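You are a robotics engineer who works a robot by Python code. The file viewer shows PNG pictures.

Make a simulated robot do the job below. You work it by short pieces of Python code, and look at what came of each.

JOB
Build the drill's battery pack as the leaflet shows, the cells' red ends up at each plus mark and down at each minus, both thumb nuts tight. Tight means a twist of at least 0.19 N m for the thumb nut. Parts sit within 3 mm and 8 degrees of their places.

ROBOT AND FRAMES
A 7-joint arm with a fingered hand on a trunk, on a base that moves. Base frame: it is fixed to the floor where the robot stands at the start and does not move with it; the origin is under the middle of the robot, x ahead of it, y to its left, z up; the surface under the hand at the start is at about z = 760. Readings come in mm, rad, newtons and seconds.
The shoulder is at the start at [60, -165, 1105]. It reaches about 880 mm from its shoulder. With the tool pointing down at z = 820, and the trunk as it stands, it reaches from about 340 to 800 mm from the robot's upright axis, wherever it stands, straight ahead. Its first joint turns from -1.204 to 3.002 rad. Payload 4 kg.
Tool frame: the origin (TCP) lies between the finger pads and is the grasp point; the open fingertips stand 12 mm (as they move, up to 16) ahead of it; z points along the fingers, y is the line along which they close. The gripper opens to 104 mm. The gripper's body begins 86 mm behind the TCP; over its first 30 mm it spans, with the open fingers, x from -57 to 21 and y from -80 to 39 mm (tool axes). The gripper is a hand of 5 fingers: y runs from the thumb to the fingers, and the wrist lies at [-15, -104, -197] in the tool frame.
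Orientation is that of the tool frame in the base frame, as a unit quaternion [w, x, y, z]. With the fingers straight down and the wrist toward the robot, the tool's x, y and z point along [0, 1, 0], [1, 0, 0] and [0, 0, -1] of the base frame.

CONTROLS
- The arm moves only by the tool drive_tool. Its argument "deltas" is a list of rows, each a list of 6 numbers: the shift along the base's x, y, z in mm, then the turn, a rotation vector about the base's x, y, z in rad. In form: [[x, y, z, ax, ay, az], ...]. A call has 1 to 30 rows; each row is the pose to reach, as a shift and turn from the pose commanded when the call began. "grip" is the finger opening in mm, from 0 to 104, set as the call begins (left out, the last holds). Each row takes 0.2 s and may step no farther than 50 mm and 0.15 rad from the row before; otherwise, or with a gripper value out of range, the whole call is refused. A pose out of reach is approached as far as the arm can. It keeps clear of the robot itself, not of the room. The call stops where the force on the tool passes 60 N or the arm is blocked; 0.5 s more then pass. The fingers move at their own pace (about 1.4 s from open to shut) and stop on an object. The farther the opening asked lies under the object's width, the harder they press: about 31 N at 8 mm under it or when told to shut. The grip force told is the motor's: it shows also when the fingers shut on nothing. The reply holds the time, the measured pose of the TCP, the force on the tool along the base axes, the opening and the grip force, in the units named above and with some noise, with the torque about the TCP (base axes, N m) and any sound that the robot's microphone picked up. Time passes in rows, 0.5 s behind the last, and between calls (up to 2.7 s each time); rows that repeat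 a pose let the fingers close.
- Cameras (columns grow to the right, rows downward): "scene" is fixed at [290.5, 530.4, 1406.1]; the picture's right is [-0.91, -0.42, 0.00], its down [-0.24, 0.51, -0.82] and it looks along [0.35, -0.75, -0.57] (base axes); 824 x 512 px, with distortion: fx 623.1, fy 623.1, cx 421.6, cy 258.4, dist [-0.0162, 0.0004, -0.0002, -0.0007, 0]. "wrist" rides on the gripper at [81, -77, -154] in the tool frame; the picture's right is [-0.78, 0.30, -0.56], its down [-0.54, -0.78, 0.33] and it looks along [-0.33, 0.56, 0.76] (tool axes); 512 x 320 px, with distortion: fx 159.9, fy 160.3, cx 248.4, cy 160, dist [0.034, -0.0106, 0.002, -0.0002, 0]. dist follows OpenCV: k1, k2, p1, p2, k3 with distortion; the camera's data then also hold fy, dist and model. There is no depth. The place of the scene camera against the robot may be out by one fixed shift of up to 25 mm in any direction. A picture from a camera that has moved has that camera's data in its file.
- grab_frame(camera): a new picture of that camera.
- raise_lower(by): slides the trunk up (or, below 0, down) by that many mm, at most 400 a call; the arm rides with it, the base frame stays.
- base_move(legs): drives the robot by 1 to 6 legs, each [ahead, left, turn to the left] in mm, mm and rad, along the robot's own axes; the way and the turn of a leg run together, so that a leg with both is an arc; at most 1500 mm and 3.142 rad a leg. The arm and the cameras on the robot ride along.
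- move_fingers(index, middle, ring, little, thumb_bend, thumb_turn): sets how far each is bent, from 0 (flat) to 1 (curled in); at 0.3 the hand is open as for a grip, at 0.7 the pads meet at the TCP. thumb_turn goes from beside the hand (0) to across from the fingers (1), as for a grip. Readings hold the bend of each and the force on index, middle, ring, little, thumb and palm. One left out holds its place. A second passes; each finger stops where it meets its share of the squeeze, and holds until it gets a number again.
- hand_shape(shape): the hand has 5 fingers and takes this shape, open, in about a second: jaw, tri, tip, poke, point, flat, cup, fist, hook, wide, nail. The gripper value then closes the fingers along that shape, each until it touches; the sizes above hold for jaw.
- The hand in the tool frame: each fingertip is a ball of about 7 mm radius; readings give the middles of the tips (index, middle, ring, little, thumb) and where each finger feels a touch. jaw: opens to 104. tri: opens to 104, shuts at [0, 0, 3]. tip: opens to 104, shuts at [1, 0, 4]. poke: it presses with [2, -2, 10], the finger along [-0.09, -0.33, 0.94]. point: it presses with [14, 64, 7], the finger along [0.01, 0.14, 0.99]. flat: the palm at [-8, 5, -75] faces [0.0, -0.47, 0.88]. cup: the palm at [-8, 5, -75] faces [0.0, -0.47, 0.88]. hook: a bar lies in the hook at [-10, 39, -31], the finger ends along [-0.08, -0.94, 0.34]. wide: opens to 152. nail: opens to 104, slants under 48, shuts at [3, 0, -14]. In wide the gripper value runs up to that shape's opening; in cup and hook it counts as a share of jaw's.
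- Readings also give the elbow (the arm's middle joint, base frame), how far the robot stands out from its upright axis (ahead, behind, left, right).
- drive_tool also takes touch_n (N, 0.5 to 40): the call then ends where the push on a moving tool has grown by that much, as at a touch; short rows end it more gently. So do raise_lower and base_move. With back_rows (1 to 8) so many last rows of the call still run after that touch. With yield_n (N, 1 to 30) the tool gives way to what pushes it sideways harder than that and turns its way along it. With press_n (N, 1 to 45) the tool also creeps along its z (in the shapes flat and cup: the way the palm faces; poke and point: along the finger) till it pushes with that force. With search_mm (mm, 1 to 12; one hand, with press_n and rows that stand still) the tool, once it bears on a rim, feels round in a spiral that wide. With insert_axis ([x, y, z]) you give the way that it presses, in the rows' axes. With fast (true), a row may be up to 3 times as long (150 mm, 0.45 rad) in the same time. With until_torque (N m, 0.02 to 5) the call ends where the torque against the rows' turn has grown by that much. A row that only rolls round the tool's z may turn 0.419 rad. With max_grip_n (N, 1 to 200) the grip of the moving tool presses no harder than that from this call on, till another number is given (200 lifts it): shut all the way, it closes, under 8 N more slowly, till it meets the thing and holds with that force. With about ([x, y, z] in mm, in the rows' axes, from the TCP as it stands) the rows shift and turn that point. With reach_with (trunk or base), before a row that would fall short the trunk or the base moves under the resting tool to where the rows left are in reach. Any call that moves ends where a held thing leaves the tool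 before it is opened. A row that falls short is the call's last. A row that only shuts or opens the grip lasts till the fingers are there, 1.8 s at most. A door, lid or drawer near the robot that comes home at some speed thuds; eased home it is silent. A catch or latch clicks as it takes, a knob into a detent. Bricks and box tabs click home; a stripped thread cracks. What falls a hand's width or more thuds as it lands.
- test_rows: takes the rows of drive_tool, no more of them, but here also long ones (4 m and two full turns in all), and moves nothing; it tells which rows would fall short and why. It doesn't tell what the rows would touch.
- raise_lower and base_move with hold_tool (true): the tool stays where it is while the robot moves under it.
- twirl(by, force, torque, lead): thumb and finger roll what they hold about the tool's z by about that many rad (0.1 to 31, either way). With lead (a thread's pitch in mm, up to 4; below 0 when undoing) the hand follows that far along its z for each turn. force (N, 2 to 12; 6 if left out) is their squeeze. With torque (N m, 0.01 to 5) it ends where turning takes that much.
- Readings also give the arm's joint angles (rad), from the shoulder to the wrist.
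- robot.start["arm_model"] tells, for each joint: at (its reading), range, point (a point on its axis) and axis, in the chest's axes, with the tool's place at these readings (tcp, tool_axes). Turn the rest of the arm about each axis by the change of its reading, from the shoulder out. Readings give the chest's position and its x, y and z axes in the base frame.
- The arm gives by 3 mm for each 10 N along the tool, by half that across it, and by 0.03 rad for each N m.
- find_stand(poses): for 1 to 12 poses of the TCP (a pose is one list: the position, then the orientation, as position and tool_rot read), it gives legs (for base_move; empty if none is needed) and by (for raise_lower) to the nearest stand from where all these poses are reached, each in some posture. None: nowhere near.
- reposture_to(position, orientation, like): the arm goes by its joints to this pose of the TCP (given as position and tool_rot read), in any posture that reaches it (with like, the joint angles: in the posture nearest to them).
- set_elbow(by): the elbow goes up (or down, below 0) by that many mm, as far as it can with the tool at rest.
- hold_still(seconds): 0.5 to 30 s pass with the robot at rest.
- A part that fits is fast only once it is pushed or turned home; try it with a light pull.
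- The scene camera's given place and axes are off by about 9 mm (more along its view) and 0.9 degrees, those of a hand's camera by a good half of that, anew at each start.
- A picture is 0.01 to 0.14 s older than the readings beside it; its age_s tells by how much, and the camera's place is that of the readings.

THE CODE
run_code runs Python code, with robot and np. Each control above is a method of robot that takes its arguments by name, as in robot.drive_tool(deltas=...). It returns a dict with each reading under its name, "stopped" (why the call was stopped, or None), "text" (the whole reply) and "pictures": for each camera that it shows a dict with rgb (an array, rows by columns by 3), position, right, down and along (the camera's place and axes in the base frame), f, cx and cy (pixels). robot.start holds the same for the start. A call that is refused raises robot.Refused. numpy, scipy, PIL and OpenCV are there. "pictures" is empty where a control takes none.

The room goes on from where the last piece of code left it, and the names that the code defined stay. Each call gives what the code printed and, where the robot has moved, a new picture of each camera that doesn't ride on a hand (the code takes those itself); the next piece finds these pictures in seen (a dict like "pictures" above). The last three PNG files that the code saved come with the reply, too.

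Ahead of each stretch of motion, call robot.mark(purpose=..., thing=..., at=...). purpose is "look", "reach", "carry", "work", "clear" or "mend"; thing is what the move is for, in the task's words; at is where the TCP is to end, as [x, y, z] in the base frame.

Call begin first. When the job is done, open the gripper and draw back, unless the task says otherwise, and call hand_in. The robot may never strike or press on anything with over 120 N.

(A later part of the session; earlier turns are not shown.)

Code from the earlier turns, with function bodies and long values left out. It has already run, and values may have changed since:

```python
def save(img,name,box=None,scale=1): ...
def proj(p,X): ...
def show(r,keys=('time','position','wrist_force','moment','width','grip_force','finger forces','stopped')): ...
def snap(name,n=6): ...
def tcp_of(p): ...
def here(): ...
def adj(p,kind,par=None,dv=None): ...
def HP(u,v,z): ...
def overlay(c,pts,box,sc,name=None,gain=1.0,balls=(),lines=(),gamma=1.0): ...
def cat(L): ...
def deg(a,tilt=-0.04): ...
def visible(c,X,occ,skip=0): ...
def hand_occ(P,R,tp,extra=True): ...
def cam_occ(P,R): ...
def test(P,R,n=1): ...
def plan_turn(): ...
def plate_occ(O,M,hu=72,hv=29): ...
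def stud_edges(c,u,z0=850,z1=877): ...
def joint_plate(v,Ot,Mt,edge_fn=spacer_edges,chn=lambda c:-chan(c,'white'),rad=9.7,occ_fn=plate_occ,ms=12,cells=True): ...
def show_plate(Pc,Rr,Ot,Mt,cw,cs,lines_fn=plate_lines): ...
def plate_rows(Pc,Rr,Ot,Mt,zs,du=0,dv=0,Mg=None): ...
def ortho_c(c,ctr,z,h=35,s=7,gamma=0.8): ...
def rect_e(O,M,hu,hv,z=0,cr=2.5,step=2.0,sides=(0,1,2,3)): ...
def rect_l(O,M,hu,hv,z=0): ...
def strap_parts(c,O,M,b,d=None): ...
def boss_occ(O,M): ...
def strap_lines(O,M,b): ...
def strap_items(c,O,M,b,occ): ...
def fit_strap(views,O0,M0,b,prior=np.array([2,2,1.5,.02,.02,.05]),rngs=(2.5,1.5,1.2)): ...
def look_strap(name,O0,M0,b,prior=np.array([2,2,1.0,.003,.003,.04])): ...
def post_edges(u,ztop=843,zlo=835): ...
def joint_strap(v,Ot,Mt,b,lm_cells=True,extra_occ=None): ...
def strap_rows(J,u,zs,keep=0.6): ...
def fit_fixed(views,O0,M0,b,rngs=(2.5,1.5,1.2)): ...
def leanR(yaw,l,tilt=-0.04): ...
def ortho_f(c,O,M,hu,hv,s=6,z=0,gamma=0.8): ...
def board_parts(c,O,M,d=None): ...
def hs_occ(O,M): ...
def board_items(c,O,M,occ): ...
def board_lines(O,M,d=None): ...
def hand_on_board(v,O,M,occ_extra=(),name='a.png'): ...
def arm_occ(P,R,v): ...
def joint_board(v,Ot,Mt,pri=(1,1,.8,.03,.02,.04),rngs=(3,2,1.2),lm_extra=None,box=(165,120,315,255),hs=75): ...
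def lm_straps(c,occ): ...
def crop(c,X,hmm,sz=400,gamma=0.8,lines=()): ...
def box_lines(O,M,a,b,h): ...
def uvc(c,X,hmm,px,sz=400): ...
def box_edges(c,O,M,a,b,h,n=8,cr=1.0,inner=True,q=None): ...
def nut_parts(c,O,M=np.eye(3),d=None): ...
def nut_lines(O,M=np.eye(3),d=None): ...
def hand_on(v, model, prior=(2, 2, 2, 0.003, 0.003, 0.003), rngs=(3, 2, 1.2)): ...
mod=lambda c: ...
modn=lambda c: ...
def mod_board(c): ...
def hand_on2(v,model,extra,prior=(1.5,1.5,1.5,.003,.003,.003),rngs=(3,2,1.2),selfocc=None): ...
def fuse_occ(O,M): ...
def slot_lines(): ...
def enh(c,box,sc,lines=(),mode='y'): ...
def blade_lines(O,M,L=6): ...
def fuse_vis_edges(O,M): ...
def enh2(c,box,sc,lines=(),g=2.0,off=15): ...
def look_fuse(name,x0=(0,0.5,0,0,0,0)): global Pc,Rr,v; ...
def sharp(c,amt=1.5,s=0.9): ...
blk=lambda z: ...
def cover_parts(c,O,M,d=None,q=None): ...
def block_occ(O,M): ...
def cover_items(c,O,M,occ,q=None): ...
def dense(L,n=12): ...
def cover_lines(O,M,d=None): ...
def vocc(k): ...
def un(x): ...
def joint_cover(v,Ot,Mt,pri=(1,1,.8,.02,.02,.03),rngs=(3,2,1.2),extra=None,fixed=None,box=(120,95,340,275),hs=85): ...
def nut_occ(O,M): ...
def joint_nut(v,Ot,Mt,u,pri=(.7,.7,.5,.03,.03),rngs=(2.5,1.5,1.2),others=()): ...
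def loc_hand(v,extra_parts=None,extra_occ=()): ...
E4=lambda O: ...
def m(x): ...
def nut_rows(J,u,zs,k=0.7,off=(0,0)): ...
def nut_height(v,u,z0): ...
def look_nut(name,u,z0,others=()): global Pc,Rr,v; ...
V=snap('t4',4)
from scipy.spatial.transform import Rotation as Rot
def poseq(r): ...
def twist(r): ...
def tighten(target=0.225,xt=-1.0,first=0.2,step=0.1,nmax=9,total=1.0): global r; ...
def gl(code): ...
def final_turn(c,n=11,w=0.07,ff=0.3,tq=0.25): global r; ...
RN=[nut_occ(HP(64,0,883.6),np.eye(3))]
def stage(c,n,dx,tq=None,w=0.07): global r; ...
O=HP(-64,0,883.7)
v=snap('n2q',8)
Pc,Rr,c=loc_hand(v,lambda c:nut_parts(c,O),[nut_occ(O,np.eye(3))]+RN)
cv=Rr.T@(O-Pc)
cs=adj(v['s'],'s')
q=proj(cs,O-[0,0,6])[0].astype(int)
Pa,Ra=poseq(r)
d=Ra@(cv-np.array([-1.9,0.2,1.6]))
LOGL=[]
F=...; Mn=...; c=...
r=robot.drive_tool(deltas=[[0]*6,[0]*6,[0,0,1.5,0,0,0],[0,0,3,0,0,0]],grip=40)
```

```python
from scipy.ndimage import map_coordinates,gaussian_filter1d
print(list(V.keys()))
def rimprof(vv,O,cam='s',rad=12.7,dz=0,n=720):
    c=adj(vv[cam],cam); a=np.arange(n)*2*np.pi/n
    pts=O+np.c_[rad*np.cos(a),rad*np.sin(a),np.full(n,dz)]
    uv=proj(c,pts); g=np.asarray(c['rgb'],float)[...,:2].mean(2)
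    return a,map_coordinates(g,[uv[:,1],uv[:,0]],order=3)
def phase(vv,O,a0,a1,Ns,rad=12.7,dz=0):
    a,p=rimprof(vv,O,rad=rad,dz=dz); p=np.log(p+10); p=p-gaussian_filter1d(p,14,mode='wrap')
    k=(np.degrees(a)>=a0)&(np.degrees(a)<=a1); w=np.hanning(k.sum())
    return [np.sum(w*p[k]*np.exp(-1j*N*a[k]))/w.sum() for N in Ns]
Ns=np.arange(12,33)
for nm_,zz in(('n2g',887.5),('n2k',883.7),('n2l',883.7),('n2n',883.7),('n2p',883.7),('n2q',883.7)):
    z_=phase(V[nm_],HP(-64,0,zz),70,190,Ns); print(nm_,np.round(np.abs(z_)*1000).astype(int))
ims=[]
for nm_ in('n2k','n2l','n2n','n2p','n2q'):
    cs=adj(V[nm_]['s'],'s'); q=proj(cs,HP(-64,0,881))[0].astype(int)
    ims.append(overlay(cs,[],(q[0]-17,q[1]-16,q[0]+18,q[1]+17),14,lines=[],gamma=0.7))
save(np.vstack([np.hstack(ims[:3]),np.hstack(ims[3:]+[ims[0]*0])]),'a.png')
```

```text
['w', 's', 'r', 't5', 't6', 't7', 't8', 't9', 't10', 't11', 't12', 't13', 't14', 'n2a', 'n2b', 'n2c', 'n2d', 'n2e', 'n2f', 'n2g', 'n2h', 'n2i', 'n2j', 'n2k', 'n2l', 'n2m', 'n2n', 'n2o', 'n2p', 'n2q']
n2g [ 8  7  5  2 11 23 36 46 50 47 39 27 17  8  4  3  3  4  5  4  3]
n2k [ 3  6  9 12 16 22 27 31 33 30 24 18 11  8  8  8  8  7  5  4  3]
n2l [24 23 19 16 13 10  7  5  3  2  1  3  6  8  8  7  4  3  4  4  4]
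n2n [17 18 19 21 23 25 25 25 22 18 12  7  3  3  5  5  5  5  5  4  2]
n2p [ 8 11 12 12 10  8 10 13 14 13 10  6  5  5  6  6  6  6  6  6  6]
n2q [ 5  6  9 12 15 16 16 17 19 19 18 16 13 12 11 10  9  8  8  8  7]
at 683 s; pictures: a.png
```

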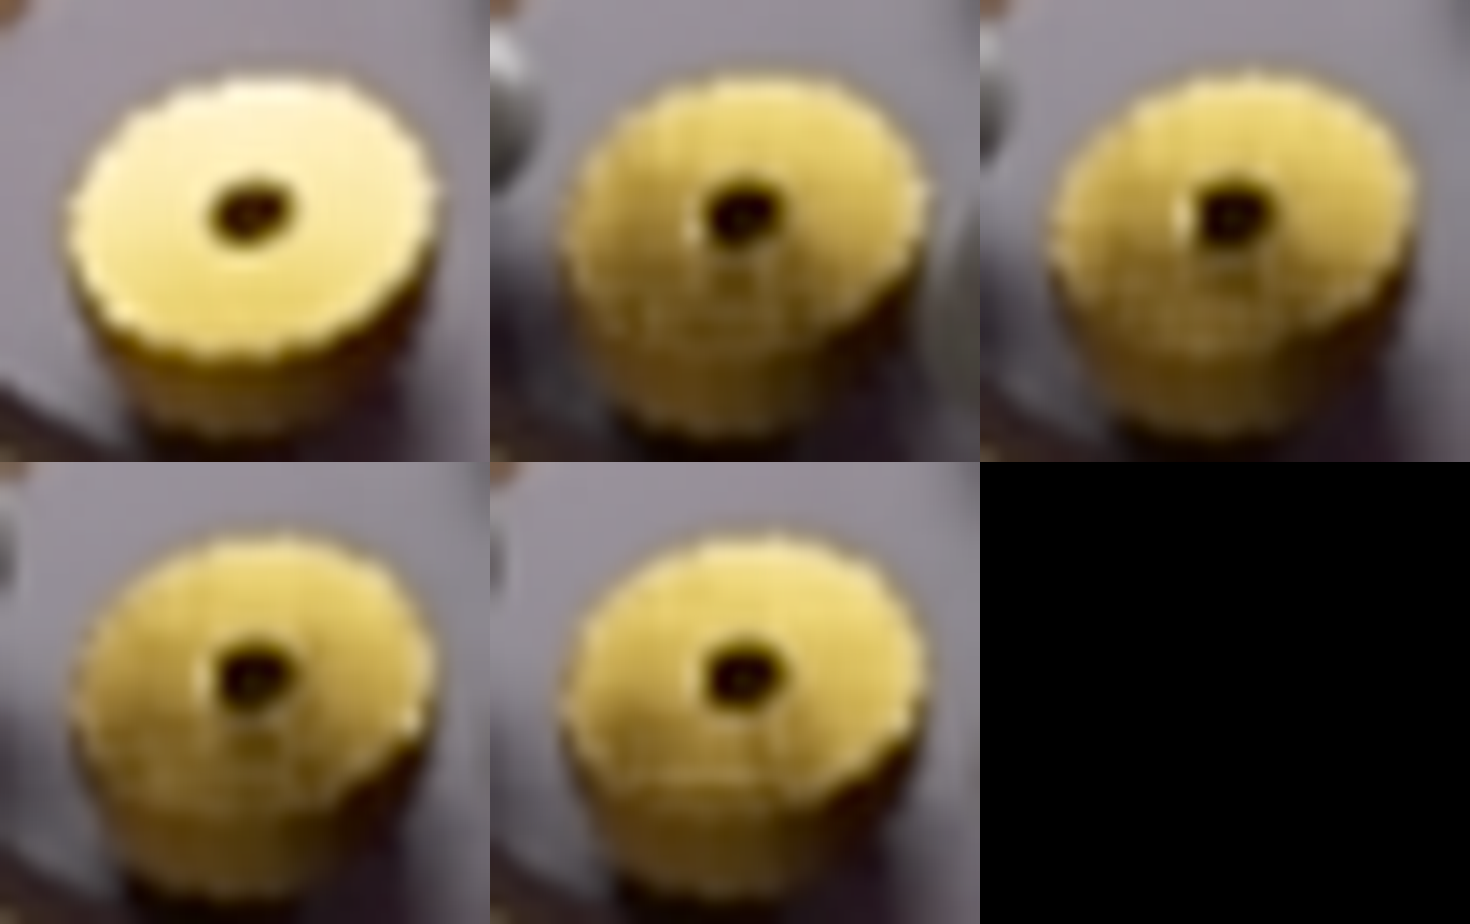

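```python
def rimphase(vv,O,cam='s',arcs=((-130,60),),N=20,show_=False):
    c=adj(vv[cam],cam); im=np.asarray(c['rgb'],float); g=(im[...,0]+im[...,1])/2
    n=720; a=np.arange(n)*2*np.pi/n; out=0; tot=0
    P,R=tcp_of(vv['w']); occs=cat([hand_occ(P,R,vv['r']['fingertips']),cam_occ(P,R),arm_occ(P,R,vv)])
    pts=O+np.c_[12.9*np.cos(a),12.9*np.sin(a),np.zeros(n)]; vis=visible(c,pts,occs)
    def s(rad,ch):
        uv=proj(c,O+np.c_[rad*np.cos(a),rad*np.sin(a),np.zeros(n)]); return map_coordinates(ch,[uv[:,1],uv[:,0]],order=3)
    sm=lambda x:gaussian_filter1d(x,16,mode='wrap')
    con=sm(s(10.8,g)-s(15,g)); p=(s(12.5,g)+s(13.1,g))/2; p=p-sm(p)
    w=gaussian_filter1d(vis.astype(float),8,mode='wrap')*vis
    z_=np.sum(w*con*p*np.exp(-1j*N*a))/np.sum(w*con**2)
    h=[np.sum((w*con*p*np.exp(-1j*N*a))[k])/max(np.sum((w*con**2)[k]),1) for k in (slice(0,240),slice(240,480),slice(480,720))]
    f=lambda z:'%.3f @%5.1f'%(abs(z),(-np.degrees(np.angle(z))/N)%18)
    return f(z_)+'  thirds: '+' | '.join(f(x) for x in h)
for nm_,zz in(('n2g',887.5),('n2h',887.5),('n2i',883.8),('n2k',883.7),('n2l',883.7),('n2m',883.7),('n2n',883.7),('n2o',883.7),('n2p',883.7),('n2q',883.7)):
    print(nm_,rimphase(V[nm_],HP(-64,0,zz)))
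print()
for nm_ in('t5','t6','t7','t8','t9','t12','t13','n2a','n2b','n2c','n2d','n2e'):
    print(nm_,rimphase(V[nm_],HP(64,0,883.7)))
```

```text
n2g 0.029 @ 17.2  thirds: 0.036 @ 17.0 | 0.035 @  0.2 | 0.020 @ 15.2
n2h 0.017 @  2.0  thirds: 0.027 @  6.0 | 0.056 @  1.9 | 0.058 @ 16.5
n2i 0.018 @ 15.7  thirds: 0.016 @ 17.4 | 0.004 @ 15.1 | 0.072 @ 13.9
n2k 0.027 @  1.0  thirds: 0.038 @  1.7 | 0.022 @  2.0 | 0.035 @ 16.8
n2l 0.027 @ 17.3  thirds: 0.041 @  2.7 | 0.019 @  0.2 | 0.034 @ 16.6
n2m 0.023 @  8.1  thirds: 0.000 @  0.0 | 0.023 @  8.1 | 0.000 @  0.0
n2n 0.031 @  6.0  thirds: 0.044 @  6.0 | 0.021 @  7.8 | 0.037 @  5.4
n2o 0.023 @  4.1  thirds: 0.023 @  3.8 | 0.047 @  5.1 | 0.011 @  3.4
n2p 0.020 @  3.4  thirds: 0.025 @  1.8 | 0.034 @  6.5 | 0.027 @  1.7
n2q 0.023 @  3.6  thirds: 0.032 @  3.1 | 0.028 @  5.5 | 0.027 @  2.0

t5 0.019 @ 14.9  thirds: 0.015 @ 16.4 | 0.018 @ 15.1 | 0.023 @ 14.3
t6 0.015 @  6.4  thirds: 0.003 @ 17.1 | 0.018 @  4.4 | 0.037 @  7.1
t7 0.020 @  4.9  thirds: 0.010 @  0.2 | 0.028 @  5.0 | 0.049 @  6.0
t8 0.013 @  1.8  thirds: 0.011 @  1.5 | 0.056 @  4.2 | 0.035 @ 15.4
t9 0.011 @  0.8  thirds: 0.010 @  1.6 | 0.066 @  2.7 | 0.021 @ 14.6
t12 0.013 @ 17.7  thirds: 0.000 @  0.0 | 0.015 @ 17.5 | 0.014 @  5.5
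t13 0.013 @ 14.3  thirds: 0.015 @ 14.1 | 0.021 @  0.4 | 0.010 @ 14.2
n2a 0.014 @ 16.9  thirds: 0.016 @ 17.2 | 0.013 @ 17.4 | 0.019 @ 14.8
n2b 0.014 @ 16.8  thirds: 0.015 @ 17.2 | 0.014 @ 17.1 | 0.018 @ 14.7
n2c 0.014 @ 16.9  thirds: 0.016 @ 17.2 | 0.014 @ 17.4 | 0.019 @ 14.8
n2d 0.014 @ 16.9  thirds: 0.015 @ 17.2 | 0.013 @ 17.4 | 0.020 @ 14.7
n2e 0.014 @ 16.9  thirds: 0.015 @ 17.2 | 0.013 @ 17.3 | 0.019 @ 14.7
at 683 s; pictures: none, as the robot has not moved
```

```python
v=snap('n2r',16)
for nm_ in('n2m','n2o','n2r'):
    print(nm_,rimphase(V[nm_],HP(-64,0,883.7)))
def wristphase(vv,u):
    O=HP(u,0,883.7); Pc,Rr,c=loc_hand(vv,lambda c:nut_parts(c,O),[nut_occ(O,np.eye(3))])
    im=np.asarray(c['rgb'],float); g=(im[...,0]+im[...,1])/2; n=720; a=np.arange(n)*2*np.pi/n
    P,R=tcp_of(vv['w']); vis=visible(c,O+np.c_[12.9*np.cos(a),12.9*np.sin(a),np.zeros(n)],hand_occ(Pc,Rr,vv['r']['fingertips']))
    def s(rad):
        uv=proj(c,O+np.c_[rad*np.cos(a),rad*np.sin(a),np.zeros(n)]); return map_coordinates(g,[uv[:,1],uv[:,0]],order=3)
    sm=lambda x:gaussian_filter1d(x,16,mode='wrap'); con=sm(s(10.5)-s(15.3)); p=(s(12.5)+s(13.1))/2; p=p-sm(p); w=gaussian_filter1d(vis*1.,8,mode='wrap')*vis
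    z_=np.sum(w*con*p*np.exp(-1j*20*a))/np.sum(w*con**2)
    return '%.3f @%5.1f'%(abs(z_),(-np.degrees(np.angle(z_))/20)%18),Pc,Rr,c
ims=[]
for nm_ in('n2m','n2o','n2r'):
    s_,Pc,Rr,c=wristphase(V[nm_],-64); print(nm_,'wrist',s_)
    cs=adj(V[nm_]['s'],'s'); q=proj(cs,HP(-64,0,881))[0].astype(int); q2=proj(c,HP(-64,0,881))[0].astype(int)
    ims.append(np.vstack([overlay(cs,[],(q[0]-17,q[1]-16,q[0]+18,q[1]+17),14,lines=[],gamma=0.7),overlay(c,[],(q2[0]-17,q2[1]-16,q2[0]+18,q2[1]+17),14,lines=[],gamma=0.7)]))
save(np.hstack(ims),'a.png'); cv=Rr.T@(HP(-64,0,883.7)-Pc); print(cv); print(r['text'])
```

```text
n2m 0.023 @  8.1  thirds: 0.000 @  0.0 | 0.023 @  8.1 | 0.000 @  0.0
n2o 0.023 @  4.1  thirds: 0.023 @  3.8 | 0.047 @  5.1 | 0.011 @  3.4
n2r 0.029 @  0.1  thirds: 0.029 @  0.1 | 0.000 @  0.0 | 0.000 @  0.0
corr [ 0.47  2.07 -0.89] [-0.0056 -0.0013 -0.002 ] (287, 293, 0.07) [200, 3, 9, 13, 11, 12, 30, 15]
n2m wrist 0.029 @  7.3
corr [ 1.45  0.57 -0.41] [-0.0029 -0.0035 -0.0005] (222, 227, 0.09) [140, 5, 13, 2, 11, 12, 30, 13, 1]
n2o wrist 0.025 @  3.6
corr [ 0.39  1.71 -0.02] [-0.0028 -0.0007 -0.0002] (271, 276, 0.08) [190, 3, 10, 10, 8, 10, 29, 15, 1]
n2r wrist 0.031 @ 17.7
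[-4.3580326   0.04980472  3.80877557]
time: 683.4
position: [574.6, 172.2, 888.2]
tool_rot: [0.006, 0.918, 0.396, 0.002]
wrist_force: [1.6, 0.4, 0.3]
moment: [-0.01, -0.01, 0.0]
width: 40.6
grip_force: 0.1
shape: tri
bend: [0.54, 0.54, 0.95, 0.96, 0.53, 1.0]
finger forces: [0.1, 0.1, 0.1, 0.0, 0.0, 0.0]
fingertips: [[7.3, 25.8, 2.9], [-8.5, 26.9, 4.1], [-24.7, -7.6, -55.1], [-36.1, -7.9, -61.7], [-0.1, -28.5, 3.6]]
joint angles: [0.066, 0.061, -0.663, 1.901, -0.576, -1.77, 1.264]
elbow: [249.1, 41.3, 997.5]
joints allow a turn about the tool's z of: [0.524, -5.061]
trunk travel left (down, up): [-829.0, 81.0]
robot x, y, heading: [148.9, 211.7, -0.003]
stands out: [475.0, 240.0, 240.0, 245.0]
chest position: [149.4, 212.0, 1334.5]
chest axes: [[1.0, 0.0015, -0.0013], [-0.0015, 1.0, 0.0012], [0.0013, -0.0012, 1.0]]
at 683 s; pictures: a.png
```

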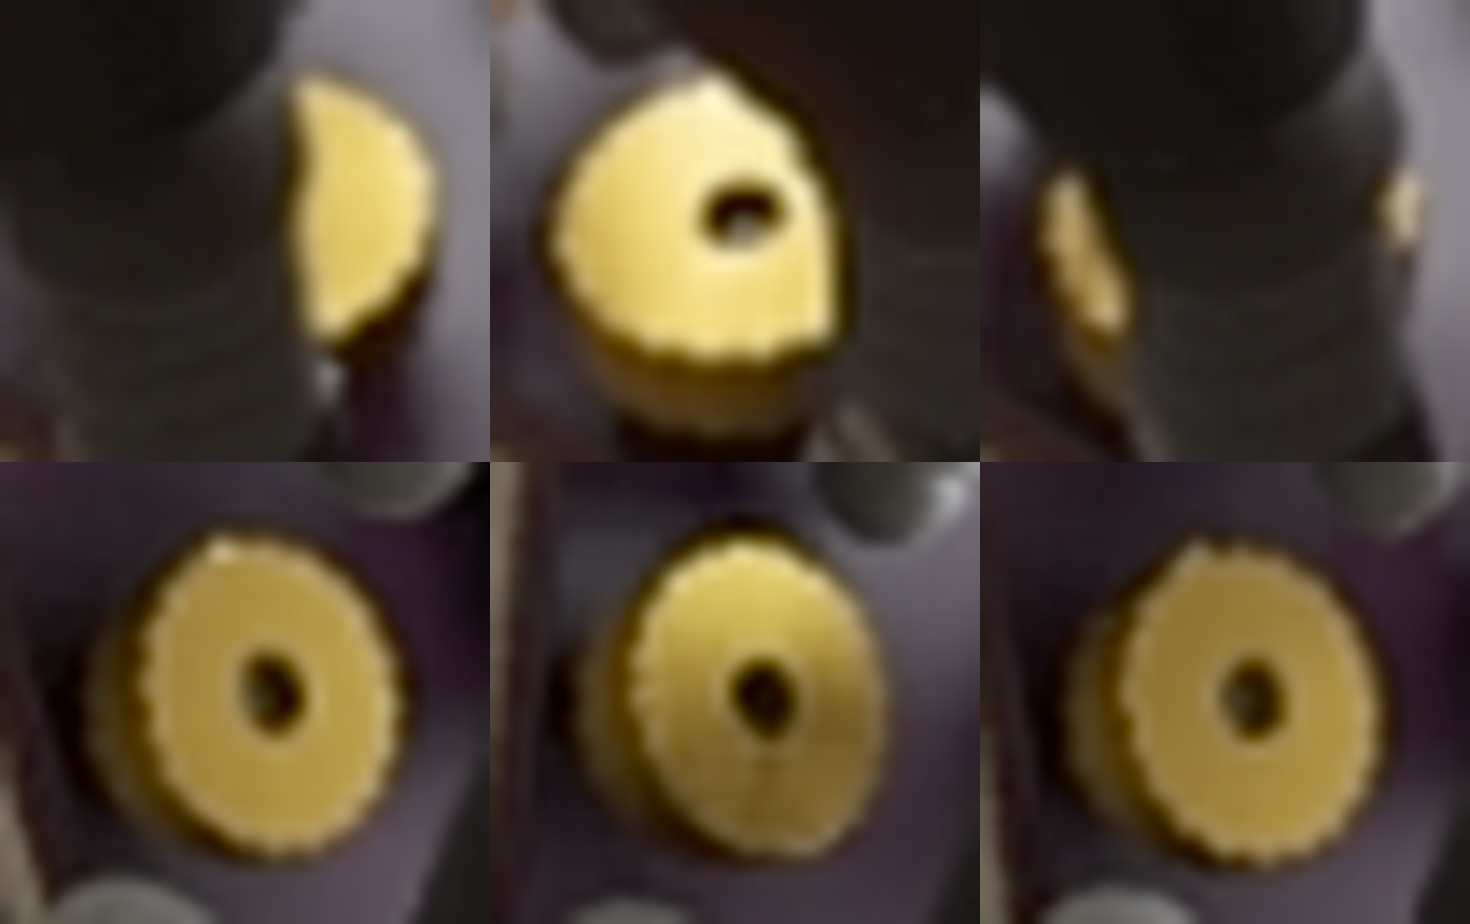

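```python
import io,contextlib
for u_,names in((64,('t5','t6','t7','t8','t9','t10','t11','t13','t14')),(-64,('n2i','n2j','n2k','n2l','n2m','n2n','n2o','n2p','n2q','n2r'))):
    for nm_ in names:
        with contextlib.redirect_stdout(io.StringIO()):
            s_,Pc_,Rr_,c_=wristphase(V[nm_],u_)
        print(nm_,s_,'hand yaw %.1f'%np.degrees(np.arctan2(Rr_[1,1],Rr_[0,1])),'t',V[nm_]['r']['time'])
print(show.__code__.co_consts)
```

```text
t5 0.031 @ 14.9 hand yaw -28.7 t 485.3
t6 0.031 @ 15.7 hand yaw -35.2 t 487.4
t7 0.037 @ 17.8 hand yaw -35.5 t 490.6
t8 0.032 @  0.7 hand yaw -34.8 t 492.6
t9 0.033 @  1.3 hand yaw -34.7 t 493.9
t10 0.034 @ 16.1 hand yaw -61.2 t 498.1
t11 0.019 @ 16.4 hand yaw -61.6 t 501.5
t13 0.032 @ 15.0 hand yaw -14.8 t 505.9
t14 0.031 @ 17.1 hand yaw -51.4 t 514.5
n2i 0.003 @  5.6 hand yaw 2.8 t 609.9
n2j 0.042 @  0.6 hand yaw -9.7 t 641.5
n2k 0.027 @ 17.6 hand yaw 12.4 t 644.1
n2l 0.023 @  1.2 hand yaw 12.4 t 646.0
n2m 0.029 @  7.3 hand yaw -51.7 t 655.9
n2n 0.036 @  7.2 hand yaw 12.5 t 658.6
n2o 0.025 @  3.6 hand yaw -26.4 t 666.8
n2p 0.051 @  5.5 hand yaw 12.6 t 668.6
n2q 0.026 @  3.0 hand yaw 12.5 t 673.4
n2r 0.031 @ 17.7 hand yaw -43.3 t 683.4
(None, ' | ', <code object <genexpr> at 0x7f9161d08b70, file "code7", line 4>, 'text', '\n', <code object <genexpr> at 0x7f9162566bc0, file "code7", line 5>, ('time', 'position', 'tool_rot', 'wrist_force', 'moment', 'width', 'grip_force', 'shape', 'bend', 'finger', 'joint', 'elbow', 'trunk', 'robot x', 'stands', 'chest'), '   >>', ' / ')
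at 683 s; pictures: none, as the robot has not moved
```

```python
Pa,Ra=here(); O=HP(-64,0,883.7)
Rn=deg(24,-0.012)
Pn=O-Rn@np.array([-2.6,0.0,1.5])
d=Pn-Pc; rv=Rot.from_matrix(Rn@Rr.T).as_rotvec(); print(d,rv)
assert 0.85<rv[2]<1.15
robot.mark(purpose='mend',thing='second thumb nut',at=np.round(Pa+d,1).tolist())
t_=np.arange(1,12)/11; fs=list(0.25*t_+0.75*(3*t_**2-2*t_**3))+[1,1]
rows=[list(np.r_[d[:2]*f,d[2]*f**3])+list(rv*f) for f in fs]
r=robot.drive_tool(deltas=rows,grip=40); show(r)
v=snap('n2s',12)
s_,Pc,Rr,c=wristphase(v,-64); cv=Rr.T@(O-Pc); print('phase',s_,rimphase(v,O)); print('nut in tool',np.round(cv,2),Pc,np.round(Rr[2],3),r["joints allow a turn about the tool's z of"])
cs=adj(v['s'],'s'); q=proj(cs,O-[0,0,6])[0].astype(int)
save(np.vstack([np.hstack([overlay(c,[],(205,160,280,220),10,lines=l,gamma=0.65),overlay(cs,[],(q[0]-37,q[1]-30,q[0]+38,q[1]+30),10,lines=l,gamma=0.65)]) for l in(nut_lines(O),[])]),'a.png')
```

```text
[-3.59225787 -0.7400785  -2.2927693 ] [0.00418728 0.00192042 1.00994984]
time 686.0 | position [570.8, 171.5, 886.3] | wrist_force [0.6, -0.1, 0.0] | moment [0.01, 0.03, 0.0] | width 40.6 | grip_force 0.0 | finger forces [0.0, 0.0, 0.0, 0.0, 0.0, 0.1] | stopped None
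   >> mean force: [-0.46, 0.22, -0.53]
corr [-0.94  0.41  0.32] [-0.001  -0.0044  0.0003] (213, 219, 0.17) [28, 40, 25, 15, 33, 34, 30, 13, 1]
phase 0.024 @  0.0 0.019 @ 17.0  thirds: 0.029 @  2.1 | 0.013 @  1.6 | 0.027 @ 16.1
nut in tool [-2.51  1.47  2.25] [569.912059   175.0472221  885.93680284] [ 0.003  0.014 -1.   ] [1.571, -4.189]
at 686 s; pictures: scene, a.png
```

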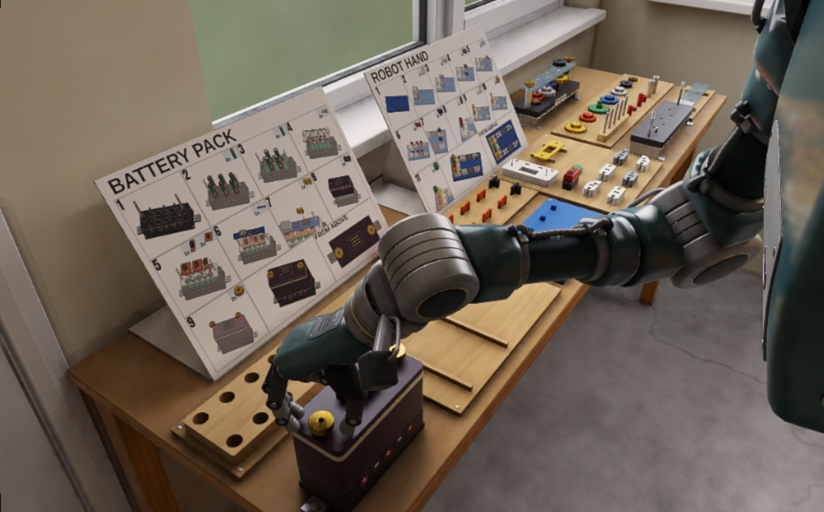

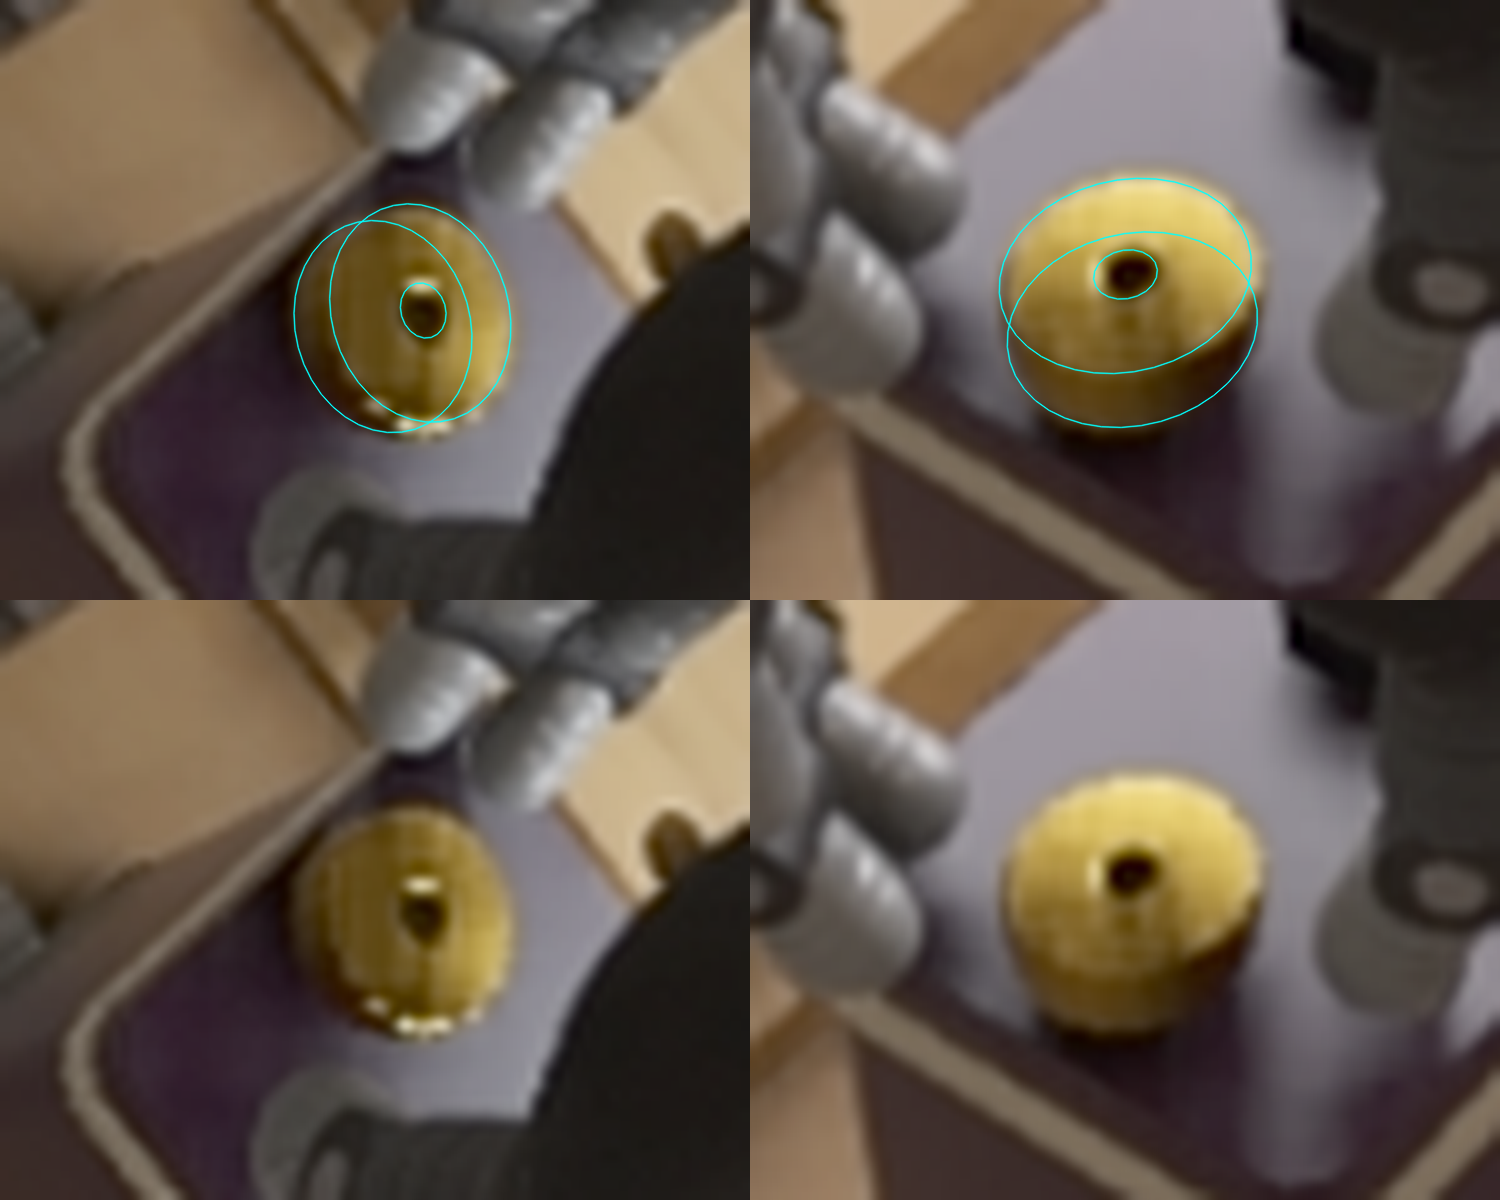

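```python
Pa,Ra=poseq(r); NUTraw=Pa+Ra@np.array([cv[0],cv[1]-1.0,0])
d=Ra@(cv-np.array([-2.4,0.3,1.4]))
robot.mark(purpose='work',thing='second thumb nut',at=np.round(Pa+d,1).tolist())
r=robot.drive_tool(deltas=[list(d*0.7)+[0,0,0]]+[list(d)+[0,0,0]]*7,grip=0,max_grip_n=30)
Mn,c,F=twist(r); r0=r
if abs(F[0])<12 and -7<c[0]<1.5:
    Mn,c,F=stage(c,9,float(np.clip(0.7*(c[0]+3.0),-2.0,2.5)),tq=round(0.26-min(Mn,0.03),3),w=0.11)
r1=r
robot.mark(purpose='clear',thing='second thumb nut',at=np.round(poseq(r)[0]+[0,0,3],1).tolist())
r=robot.drive_tool(deltas=[[0]*6,[0]*6,[0,0,1.5,0,0,0],[0,0,3,0,0,0]],grip=40); twist(r)
show(r1)
v=snap('n2t',12); s_,Pc,Rr,c=wristphase(v,-64); cv=Rr.T@(O-Pc); print('phase',s_,np.round(cv,2))
```

```text
t 688.1 twist -0.113 Mz -0.11 F tool [-4.1  0.1 -0.2] nut(arm) [-1.9  0. ] nut(touch) [-0.7 -0.7] ff [14.7, 23.6, 29.3] 
   tips [[13.6, 9.1, 2.8], [-5.3, 15.0, 2.6], [2.8, -17.8, 2.3]] touch [[9.5, 6.8, 3.2], [-2.9, 11.8, 3.7], [2.1, -13.3, 2.3]] | None []
-- stage n 9 dx 1.61 tq 0.373 turned -0.976
t 691.3 twist 0.136 Mz 0.19 F tool [14.7 15.9 -0.2] nut(arm) [-8. -5.] nut(touch) [-8. -5.] ff [0.0, 18.3, 0.1] 
   tips [[8.8, 7.4, 5.0], [-6.6, 9.7, 5.1], [9.4, 2.8, -2.1]] touch [None, [-7.7, 6.0, 4.1], None] | None []
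t 694.3 twist -0.011 Mz -0.01 F tool [ 0.4  0.3 -0.1] nut(arm) [-3.5  0.8] nut(touch) [-3.5  0.8] ff [0.0, 0.0, 0.1] 
   tips [[7.4, 27.0, 4.0], [-9.3, 27.1, 4.2], [-0.3, -28.4, 3.4]] touch [None, None, None] | None []
time 691.3 | position [580.9, 171.8, 887.6] | wrist_force [21.7, 0.3, 0.8] | moment [-0.03, -0.13, 0.19] | width 0.1 | grip_force 29.7 | finger forces [0.0, 18.3, 0.1, 0.1, 0.1, 0.1] | stopped None
   >> touch: [-, [-7.7, 6.0, 4.1], -, -, -]
corr [1.06 0.97 0.09] [-0.0039 -0.001  -0.0018] (269, 273, 0.07) [188, 3, 10, 9, 8, 10, 29, 16]
phase 0.035 @  0.6 [-3.75 -0.33  3.3 ]
at 694 s; pictures: scene
```

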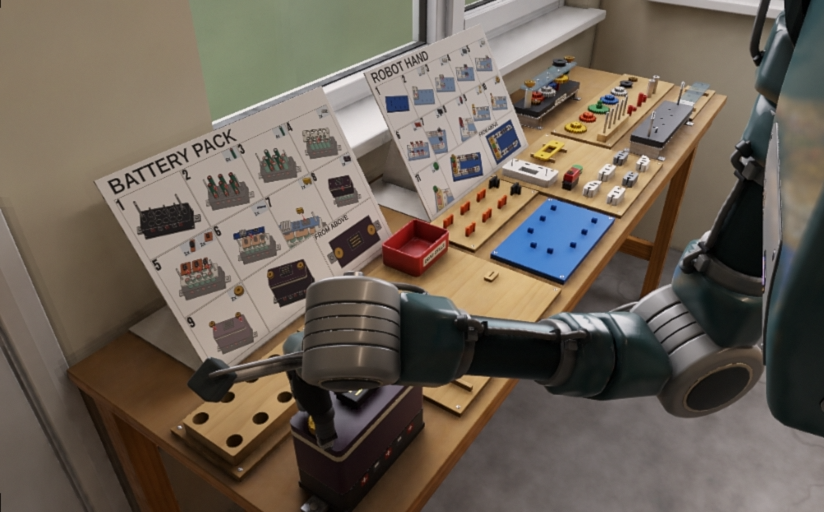

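```python
for nm_ in ('n2k','n2l','n2n','n2p','n2q','n2s'):
    print(nm_,end=' '); nut_height(V[nm_],-64,883.7)
def farrim(vv,O,a0=-120,a1=10):
    c=adj(vv['s'],'s'); im=np.asarray(c['rgb'],float); g=np.log(im[...,0]+5)-np.log(im[...,2]+5); gl_=im[...,:2].mean(2)
    out=[]
    for a in np.radians(np.arange(a0,a1,1.5)):
        rr=np.linspace(10.3,16,58); uv=proj(c,O+np.c_[rr*np.cos(a),rr*np.sin(a),0*rr]); p=map_coordinates(gl_,[uv[:,1],uv[:,0]],order=3)
        hi,lo=p[:8].mean(),p[-8:].mean(); out.append(10.3+5.7*np.mean(np.clip((p-lo)/(hi-lo),-.2,1.2)))
    return np.mean(out)
def hole(vv,O):
    c=adj(vv['s'],'s'); im=np.asarray(c['rgb'],float)[...,:2].mean(2); q=proj(c,O)[0]
    yy,xx=np.mgrid[int(q[1])-5:int(q[1])+7,int(q[0])-5:int(q[0])+7]; s=im[yy,xx]; w=np.clip(0.62*np.median(s)-s,0,None)
    return np.round([np.sum(w*xx)/w.sum()-q[0],np.sum(w*yy)/w.sum()-q[1]],2)
O=HP(-64,0,883.7); cs=adj(v['s'],'s'); print('px per mm up',proj(cs,O+[0,0,1])[0]-proj(cs,O)[0])
for nm_ in ('n2i','n2k','n2l','n2n','n2p','n2q','n2s'): print(nm_,round(farrim(V[nm_],O),3),hole(V[nm_],O))
O2_=HP(64,0,883.7)
for nm_ in ('t5','t7','t8','t9','t13','n2a','n2d'): print(nm_,hole(V[nm_],O2_))
```

```text
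n2k nut top z (scene) 883.71 [ 0.06 -0.05] (52, 52, 0.25)
n2l nut top z (scene) 883.66 [ 0.05 -0.05] (51, 51, 0.42)
n2n nut top z (scene) 883.71 [ 0.06 -0.06] (52, 52, 0.19)
n2p nut top z (scene) 883.66 [ 0.06 -0.06] (52, 52, 0.2)
n2q nut top z (scene) 883.69 [ 0.06 -0.05] (51, 52, 0.2)
n2s nut top z (scene) 883.66 [ 0.04 -0.04] (52, 52, 0.3)
px per mm up [-0.08618741 -0.65308628]
n2i 13.048 [0.51 0.17]
n2k 13.091 [ 0.42 -0.1 ]
n2l 13.124 [0.54 0.76]
n2n 13.105 [0.62 0.87]
n2p 13.033 [0.67 0.72]
n2q 13.049 [0.62 0.14]
n2s 12.995 [0.65 0.55]
t5 [-1.26 -1.42]
t7 [-2.57 -2.09]
t8 [2.56 1.95]
t9 [1.98 1.51]
t13 [1.79 1.39]
n2a [ 0.51 -0.18]
n2d [ 0.51 -0.18]
at 694 s; pictures: none, as the robot has not moved
```

```python
Pa,Ra=here(); O=HP(-64,0,883.7)
Rn=deg(20,-0.012)
Pn=O-Rn@np.array([-2.2,-0.9,0.7])
d=Pn-Pc; rv=Rot.from_matrix(Rn@Rr.T).as_rotvec(); print(d,rv)
assert 0.75<rv[2]<1.1
robot.mark(purpose='mend',thing='second thumb nut',at=np.round(Pa+d,1).tolist())
t_=np.arange(1,11)/10; fs=list(0.25*t_+0.75*(3*t_**2-2*t_**3))+[1,1]
rows=[list(np.r_[d[:2]*f,d[2]*f**3])+list(rv*f) for f in fs]
r=robot.drive_tool(deltas=rows,grip=40); show(r)
v=snap('n2u',12)
s_,Pc,Rr,c=wristphase(v,-64); cv=Rr.T@(O-Pc); print('phase',s_,rimphase(v,O)); print('nut in tool',np.round(cv,2),Pc,np.round(Rr[2],3),r["joints allow a turn about the tool's z of"])
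nut_height(v,-64,883.7); print(farrim(v,O))
cs=adj(v['s'],'s'); q=proj(cs,O-[0,0,6])[0].astype(int)
save(np.vstack([np.hstack([overlay(c,[],(205,160,280,220),10,lines=l,gamma=0.65),overlay(cs,[],(q[0]-37,q[1]-30,q[0]+38,q[1]+30),10,lines=l,gamma=0.65)]) for l in(nut_lines(O),[])]),'a.png')
```

```text
[-2.27847776 -0.24651033 -2.58849193] [-0.00071762 -0.00422145  0.92268932]
time 696.8 | position [572.4, 171.0, 885.9] | wrist_force [-0.4, -0.3, 0.5] | moment [0.02, -0.01, -0.02] | width 41.4 | grip_force 0.0 | finger forces [0.1, 0.0, 0.1, 0.0, 0.0, 0.1] | stopped None
   >> mean force: [0.18, 0.21, 0.17]
corr [-0.9   1.95  1.69] [-0.0018 -0.0055 -0.0018] (232, 246, 0.17) [59, 38, 24, 12, 33, 34, 30, 13, 3]
phase 0.050 @ 17.1 0.020 @ 18.0  thirds: 0.033 @  2.0 | 0.025 @  2.2 | 0.024 @ 16.1
nut in tool [-2.07  0.97  1.91] [570.62904593 174.85387105 885.58764277] [-0.002  0.017 -1.   ] [1.571, -4.189]
nut top z (scene) 883.87 [ 0.05 -0.05] (51, 52, 0.22)
13.075578119440802
at 697 s; pictures: scene, a.png
```

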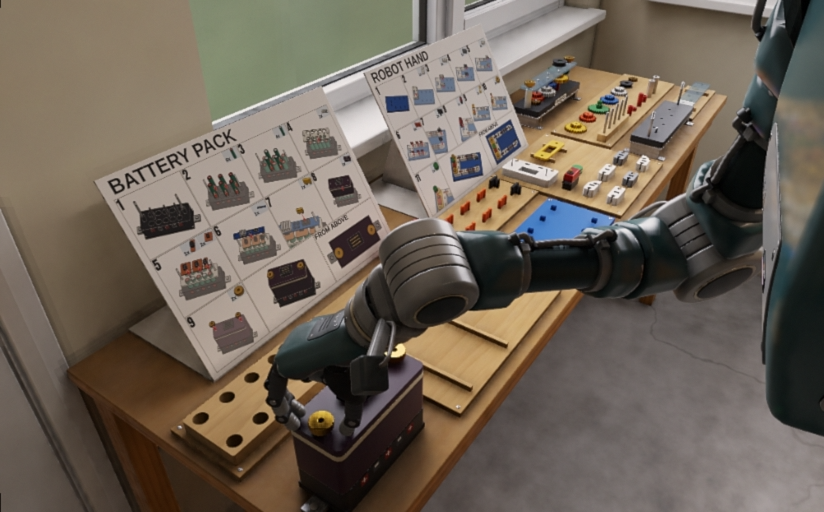

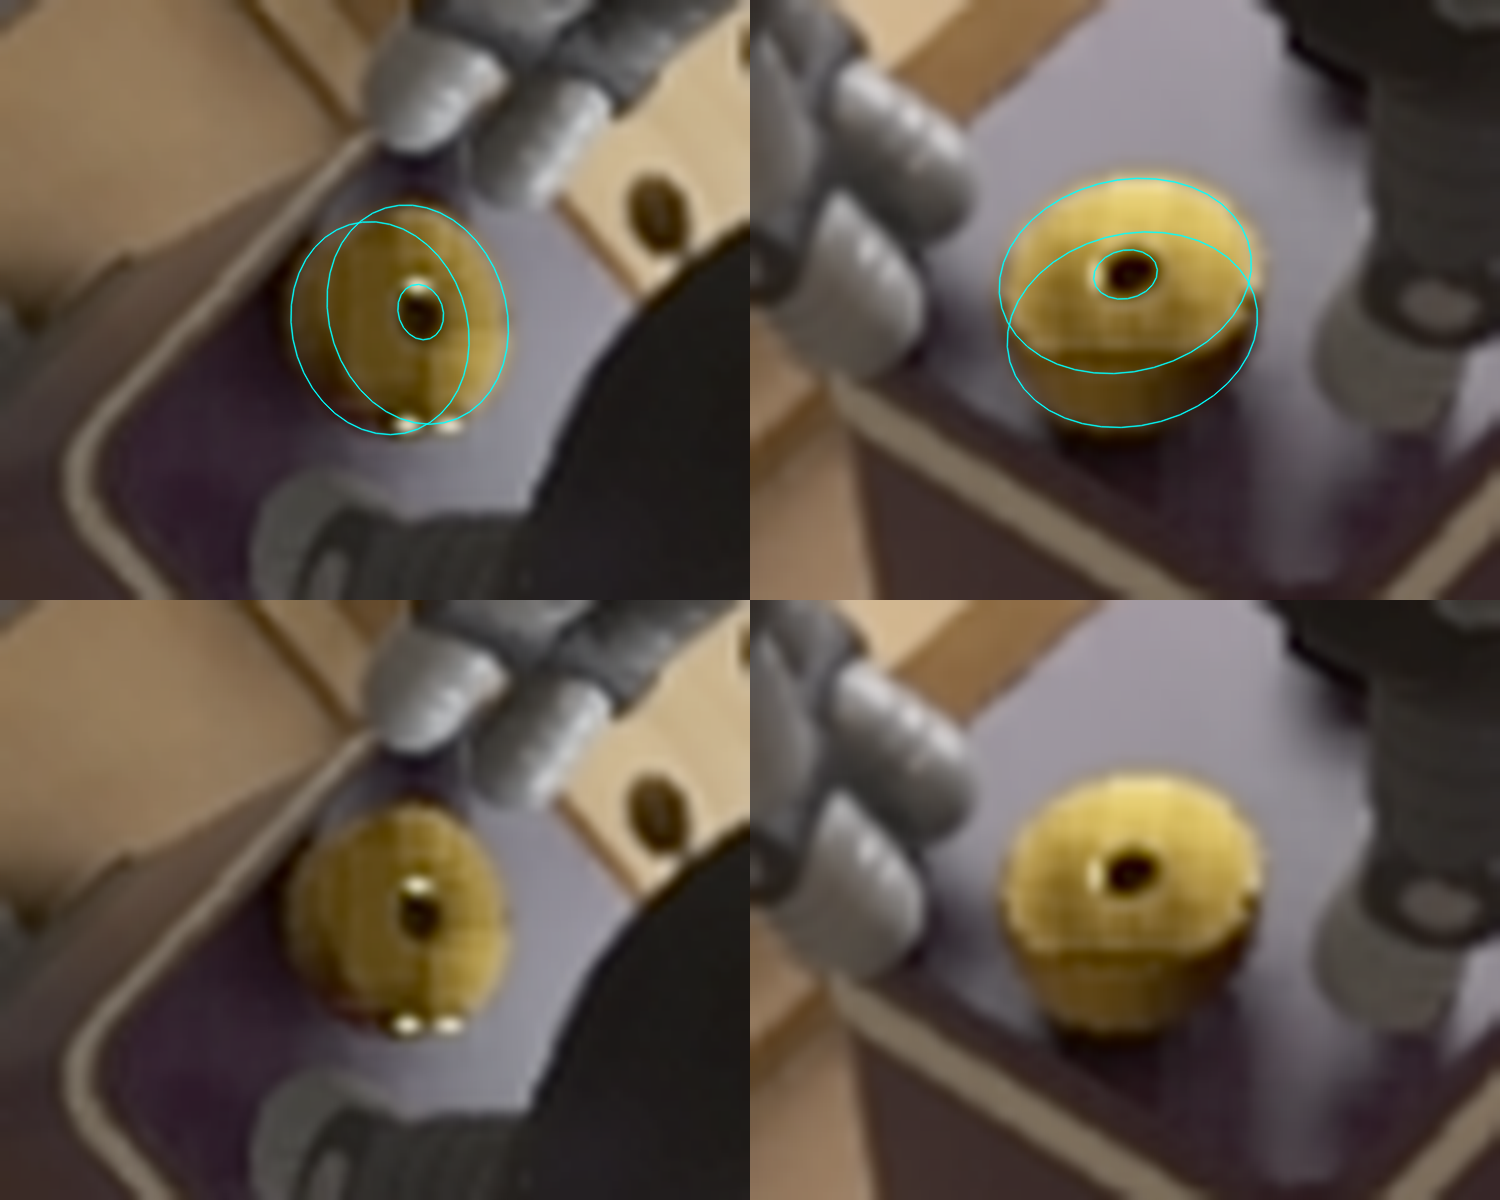

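```python
Pa,Ra=poseq(r); NUTraw=Pa+Ra@np.array([cv[0]+0.5,cv[1]-1.0,0])
d=Ra@(cv-np.array([-2.1,0.4,1.4]))
robot.mark(purpose='work',thing='second thumb nut',at=np.round(Pa+d,1).tolist())
r=robot.drive_tool(deltas=[list(d*0.7)+[0,0,0]]+[list(d)+[0,0,0]]*8,grip=0,max_grip_n=18)
Mn,c,F=twist(r); ST=[]
def frame(Mn):
    ST.append(dict(w=robot.grab_frame(camera='wrist')['pictures']['wrist'],r=r,M=Mn))
frame(Mn)
if abs(F[0])<12 and -7<c[0]<1.5:
    for k in range(7):
        Mn,c,F=stage(c,2,float(np.clip(0.5*(c[0]+1.8),-1.0,1.0)),w=0.065); frame(Mn)
        if Mn>=0.24 or (Mn>=0.21 and ST[-2]['M']>=0.2) or abs(F[0])>14 or not -7<c[0]<3: break
r1=r
robot.mark(purpose='clear',thing='second thumb nut',at=np.round(poseq(r)[0]+[0,0,3],1).tolist())
r=robot.drive_tool(deltas=[[0]*6,[0]*6,[0,0,1.5,0,0,0],[0,0,3,0,0,0]],grip=40); twist(r)
v=snap('n2v',12); ims=[]
for s in ST+[dict(v,M=0)]:
    try:
        with contextlib.redirect_stdout(io.StringIO()): s_,Pc,Rr,c=wristphase(s,-64)
        print('M %.3f'%s['M'],'phase',s_,'yaw %.1f'%np.degrees(np.arctan2(Rr[1,1],Rr[0,1])),np.round(Rr.T@(O-Pc),1))
        ims.append(overlay(c,[],(220,165,270,215),6,lines=[],gamma=0.7))
    except Exception as e: print('fail',e)
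cv=Rr.T@(O-Pc)
ims+=[ims[0]*0]*(10-len(ims)); save(np.vstack([np.hstack(ims[:5]),np.hstack(ims[5:10])]),'a.png')
```

```text
t 700.0 twist 0.052 Mz 0.05 F tool [ 0.7 -1.1 -0.8] nut(arm) [-3.3 -0.1] nut(touch) [-1.7 -0.9] ff [9.3, 9.3, 16.6] 
   tips [[9.0, 12.3, 4.6], [-7.8, 15.2, 3.8], [-0.4, -18.1, 3.2]] touch [[5.8, 9.4, 3.7], [-5.7, 10.7, 4.0], [1.4, -12.9, 3.4]] | None []
-- stage n 2 dx 0.05 tq None turned -0.129
t 700.7 twist 0.067 Mz 0.06 F tool [ 1. -3. -1.] nut(arm) [-3.7  1.2] nut(touch) [-1.7 -1.6] ff [8.5, 9.6, 17.1] 
   tips [[9.1, 12.3, 4.1], [-7.8, 15.2, 3.8], [-1.1, -17.5, 2.3]] touch [[5.4, 9.1, 3.7], [-5.4, 10.2, 3.7], [-1.6, -14.3, 2.5]] | None []
-- stage n 2 dx 0.06 tq None turned -0.129
t 701.6 twist 0.083 Mz 0.08 F tool [ 3.3 -0.1 -0.7] nut(arm) [-6.4  0. ] nut(touch) [-4.  -0.7] ff [7.7, 10.6, 15.9] 
   tips [[8.6, 12.2, 2.9], [-7.8, 15.2, 3.8], [1.7, -17.8, 3.1]] touch [[5.7, 7.8, 3.6], [-7.1, 10.4, 4.0], [-0.3, -11.8, 3.2]] | None []
-- stage n 2 dx -1.0 tq None turned -0.125
t 702.4 twist 0.169 Mz 0.16 F tool [ 7.8 -0.2  0.1] nut(arm) [-6.5  0.9] nut(touch) [-4.2 -1. ] ff [8.5, 10.3, 16.2] 
   tips [[7.9, 11.1, 2.8], [-7.5, 15.8, 4.4], [0.3, -16.3, 2.3]] touch [[5.8, 7.0, 4.2], [-7.2, 10.3, 4.0], [-0.8, -12.5, 2.8]] | None []
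-- stage n 2 dx -1.0 tq None turned -0.124
t 703.0 twist 0.184 Mz 0.18 F tool [ 7.3 -1.4 -0.9] nut(arm) [-5.   1.9] nut(touch) [-4.   0.2] ff [7.6, 10.6, 16.4] 
   tips [[9.2, 10.5, 3.0], [-7.5, 15.8, 4.4], [-2.0, -17.3, 1.7]] touch [[6.3, 7.3, 3.0], [-7.4, 11.4, 3.9], [-2.1, -11.5, 2.3]] | None []
-- stage n 2 dx -1.0 tq None turned -0.128
t 703.6 twist 0.265 Mz 0.26 F tool [ 9.7 -2.8  0.4] nut(arm) [-4.5  2. ] nut(touch) [-4.5  0.8] ff [9.3, 12.3, 17.0] 
   tips [[9.2, 10.5, 3.0], [-7.5, 15.8, 4.4], [-3.3, -17.7, 1.1]] touch [[6.0, 7.6, 2.6], [-7.9, 12.5, 3.8], [-3.4, -11.4, 2.3]] | None []
t 707.2 twist 0.010 Mz 0.01 F tool [-0.  -0.3 -0.5] nut(arm) [ 0.3 -1.5] nut(touch) [ 0.3 -1.5] ff [0.1, 0.0, 0.0] 
   tips [[8.9, 26.7, 4.3], [-8.8, 28.7, 4.1], [-0.1, -27.8, 1.6]] touch [None, None, None] | None []
M 0.052 phase 0.008 @ 14.3 yaw 10.5 [-2.8  0.6  1.6]
M 0.067 phase 0.029 @ 16.2 yaw 3.5 [-3.6  0.7  1.6]
M 0.083 phase 0.029 @ 17.6 yaw -4.1 [-4.8  0.3  0.8]
M 0.169 phase 0.017 @ 17.6 yaw -11.2 [-5.2  0.9  1.4]
M 0.184 phase 0.019 @ 15.2 yaw -17.9 [-5.4  0.5  0.6]
M 0.265 phase 0.019 @ 15.5 yaw -25.7 [-5.1  0.7  0.7]
M 0.000 phase 0.032 @ 17.3 yaw -26.5 [ 0.1 -1.3  4.1]
at 707 s; pictures: scene, a.png
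```

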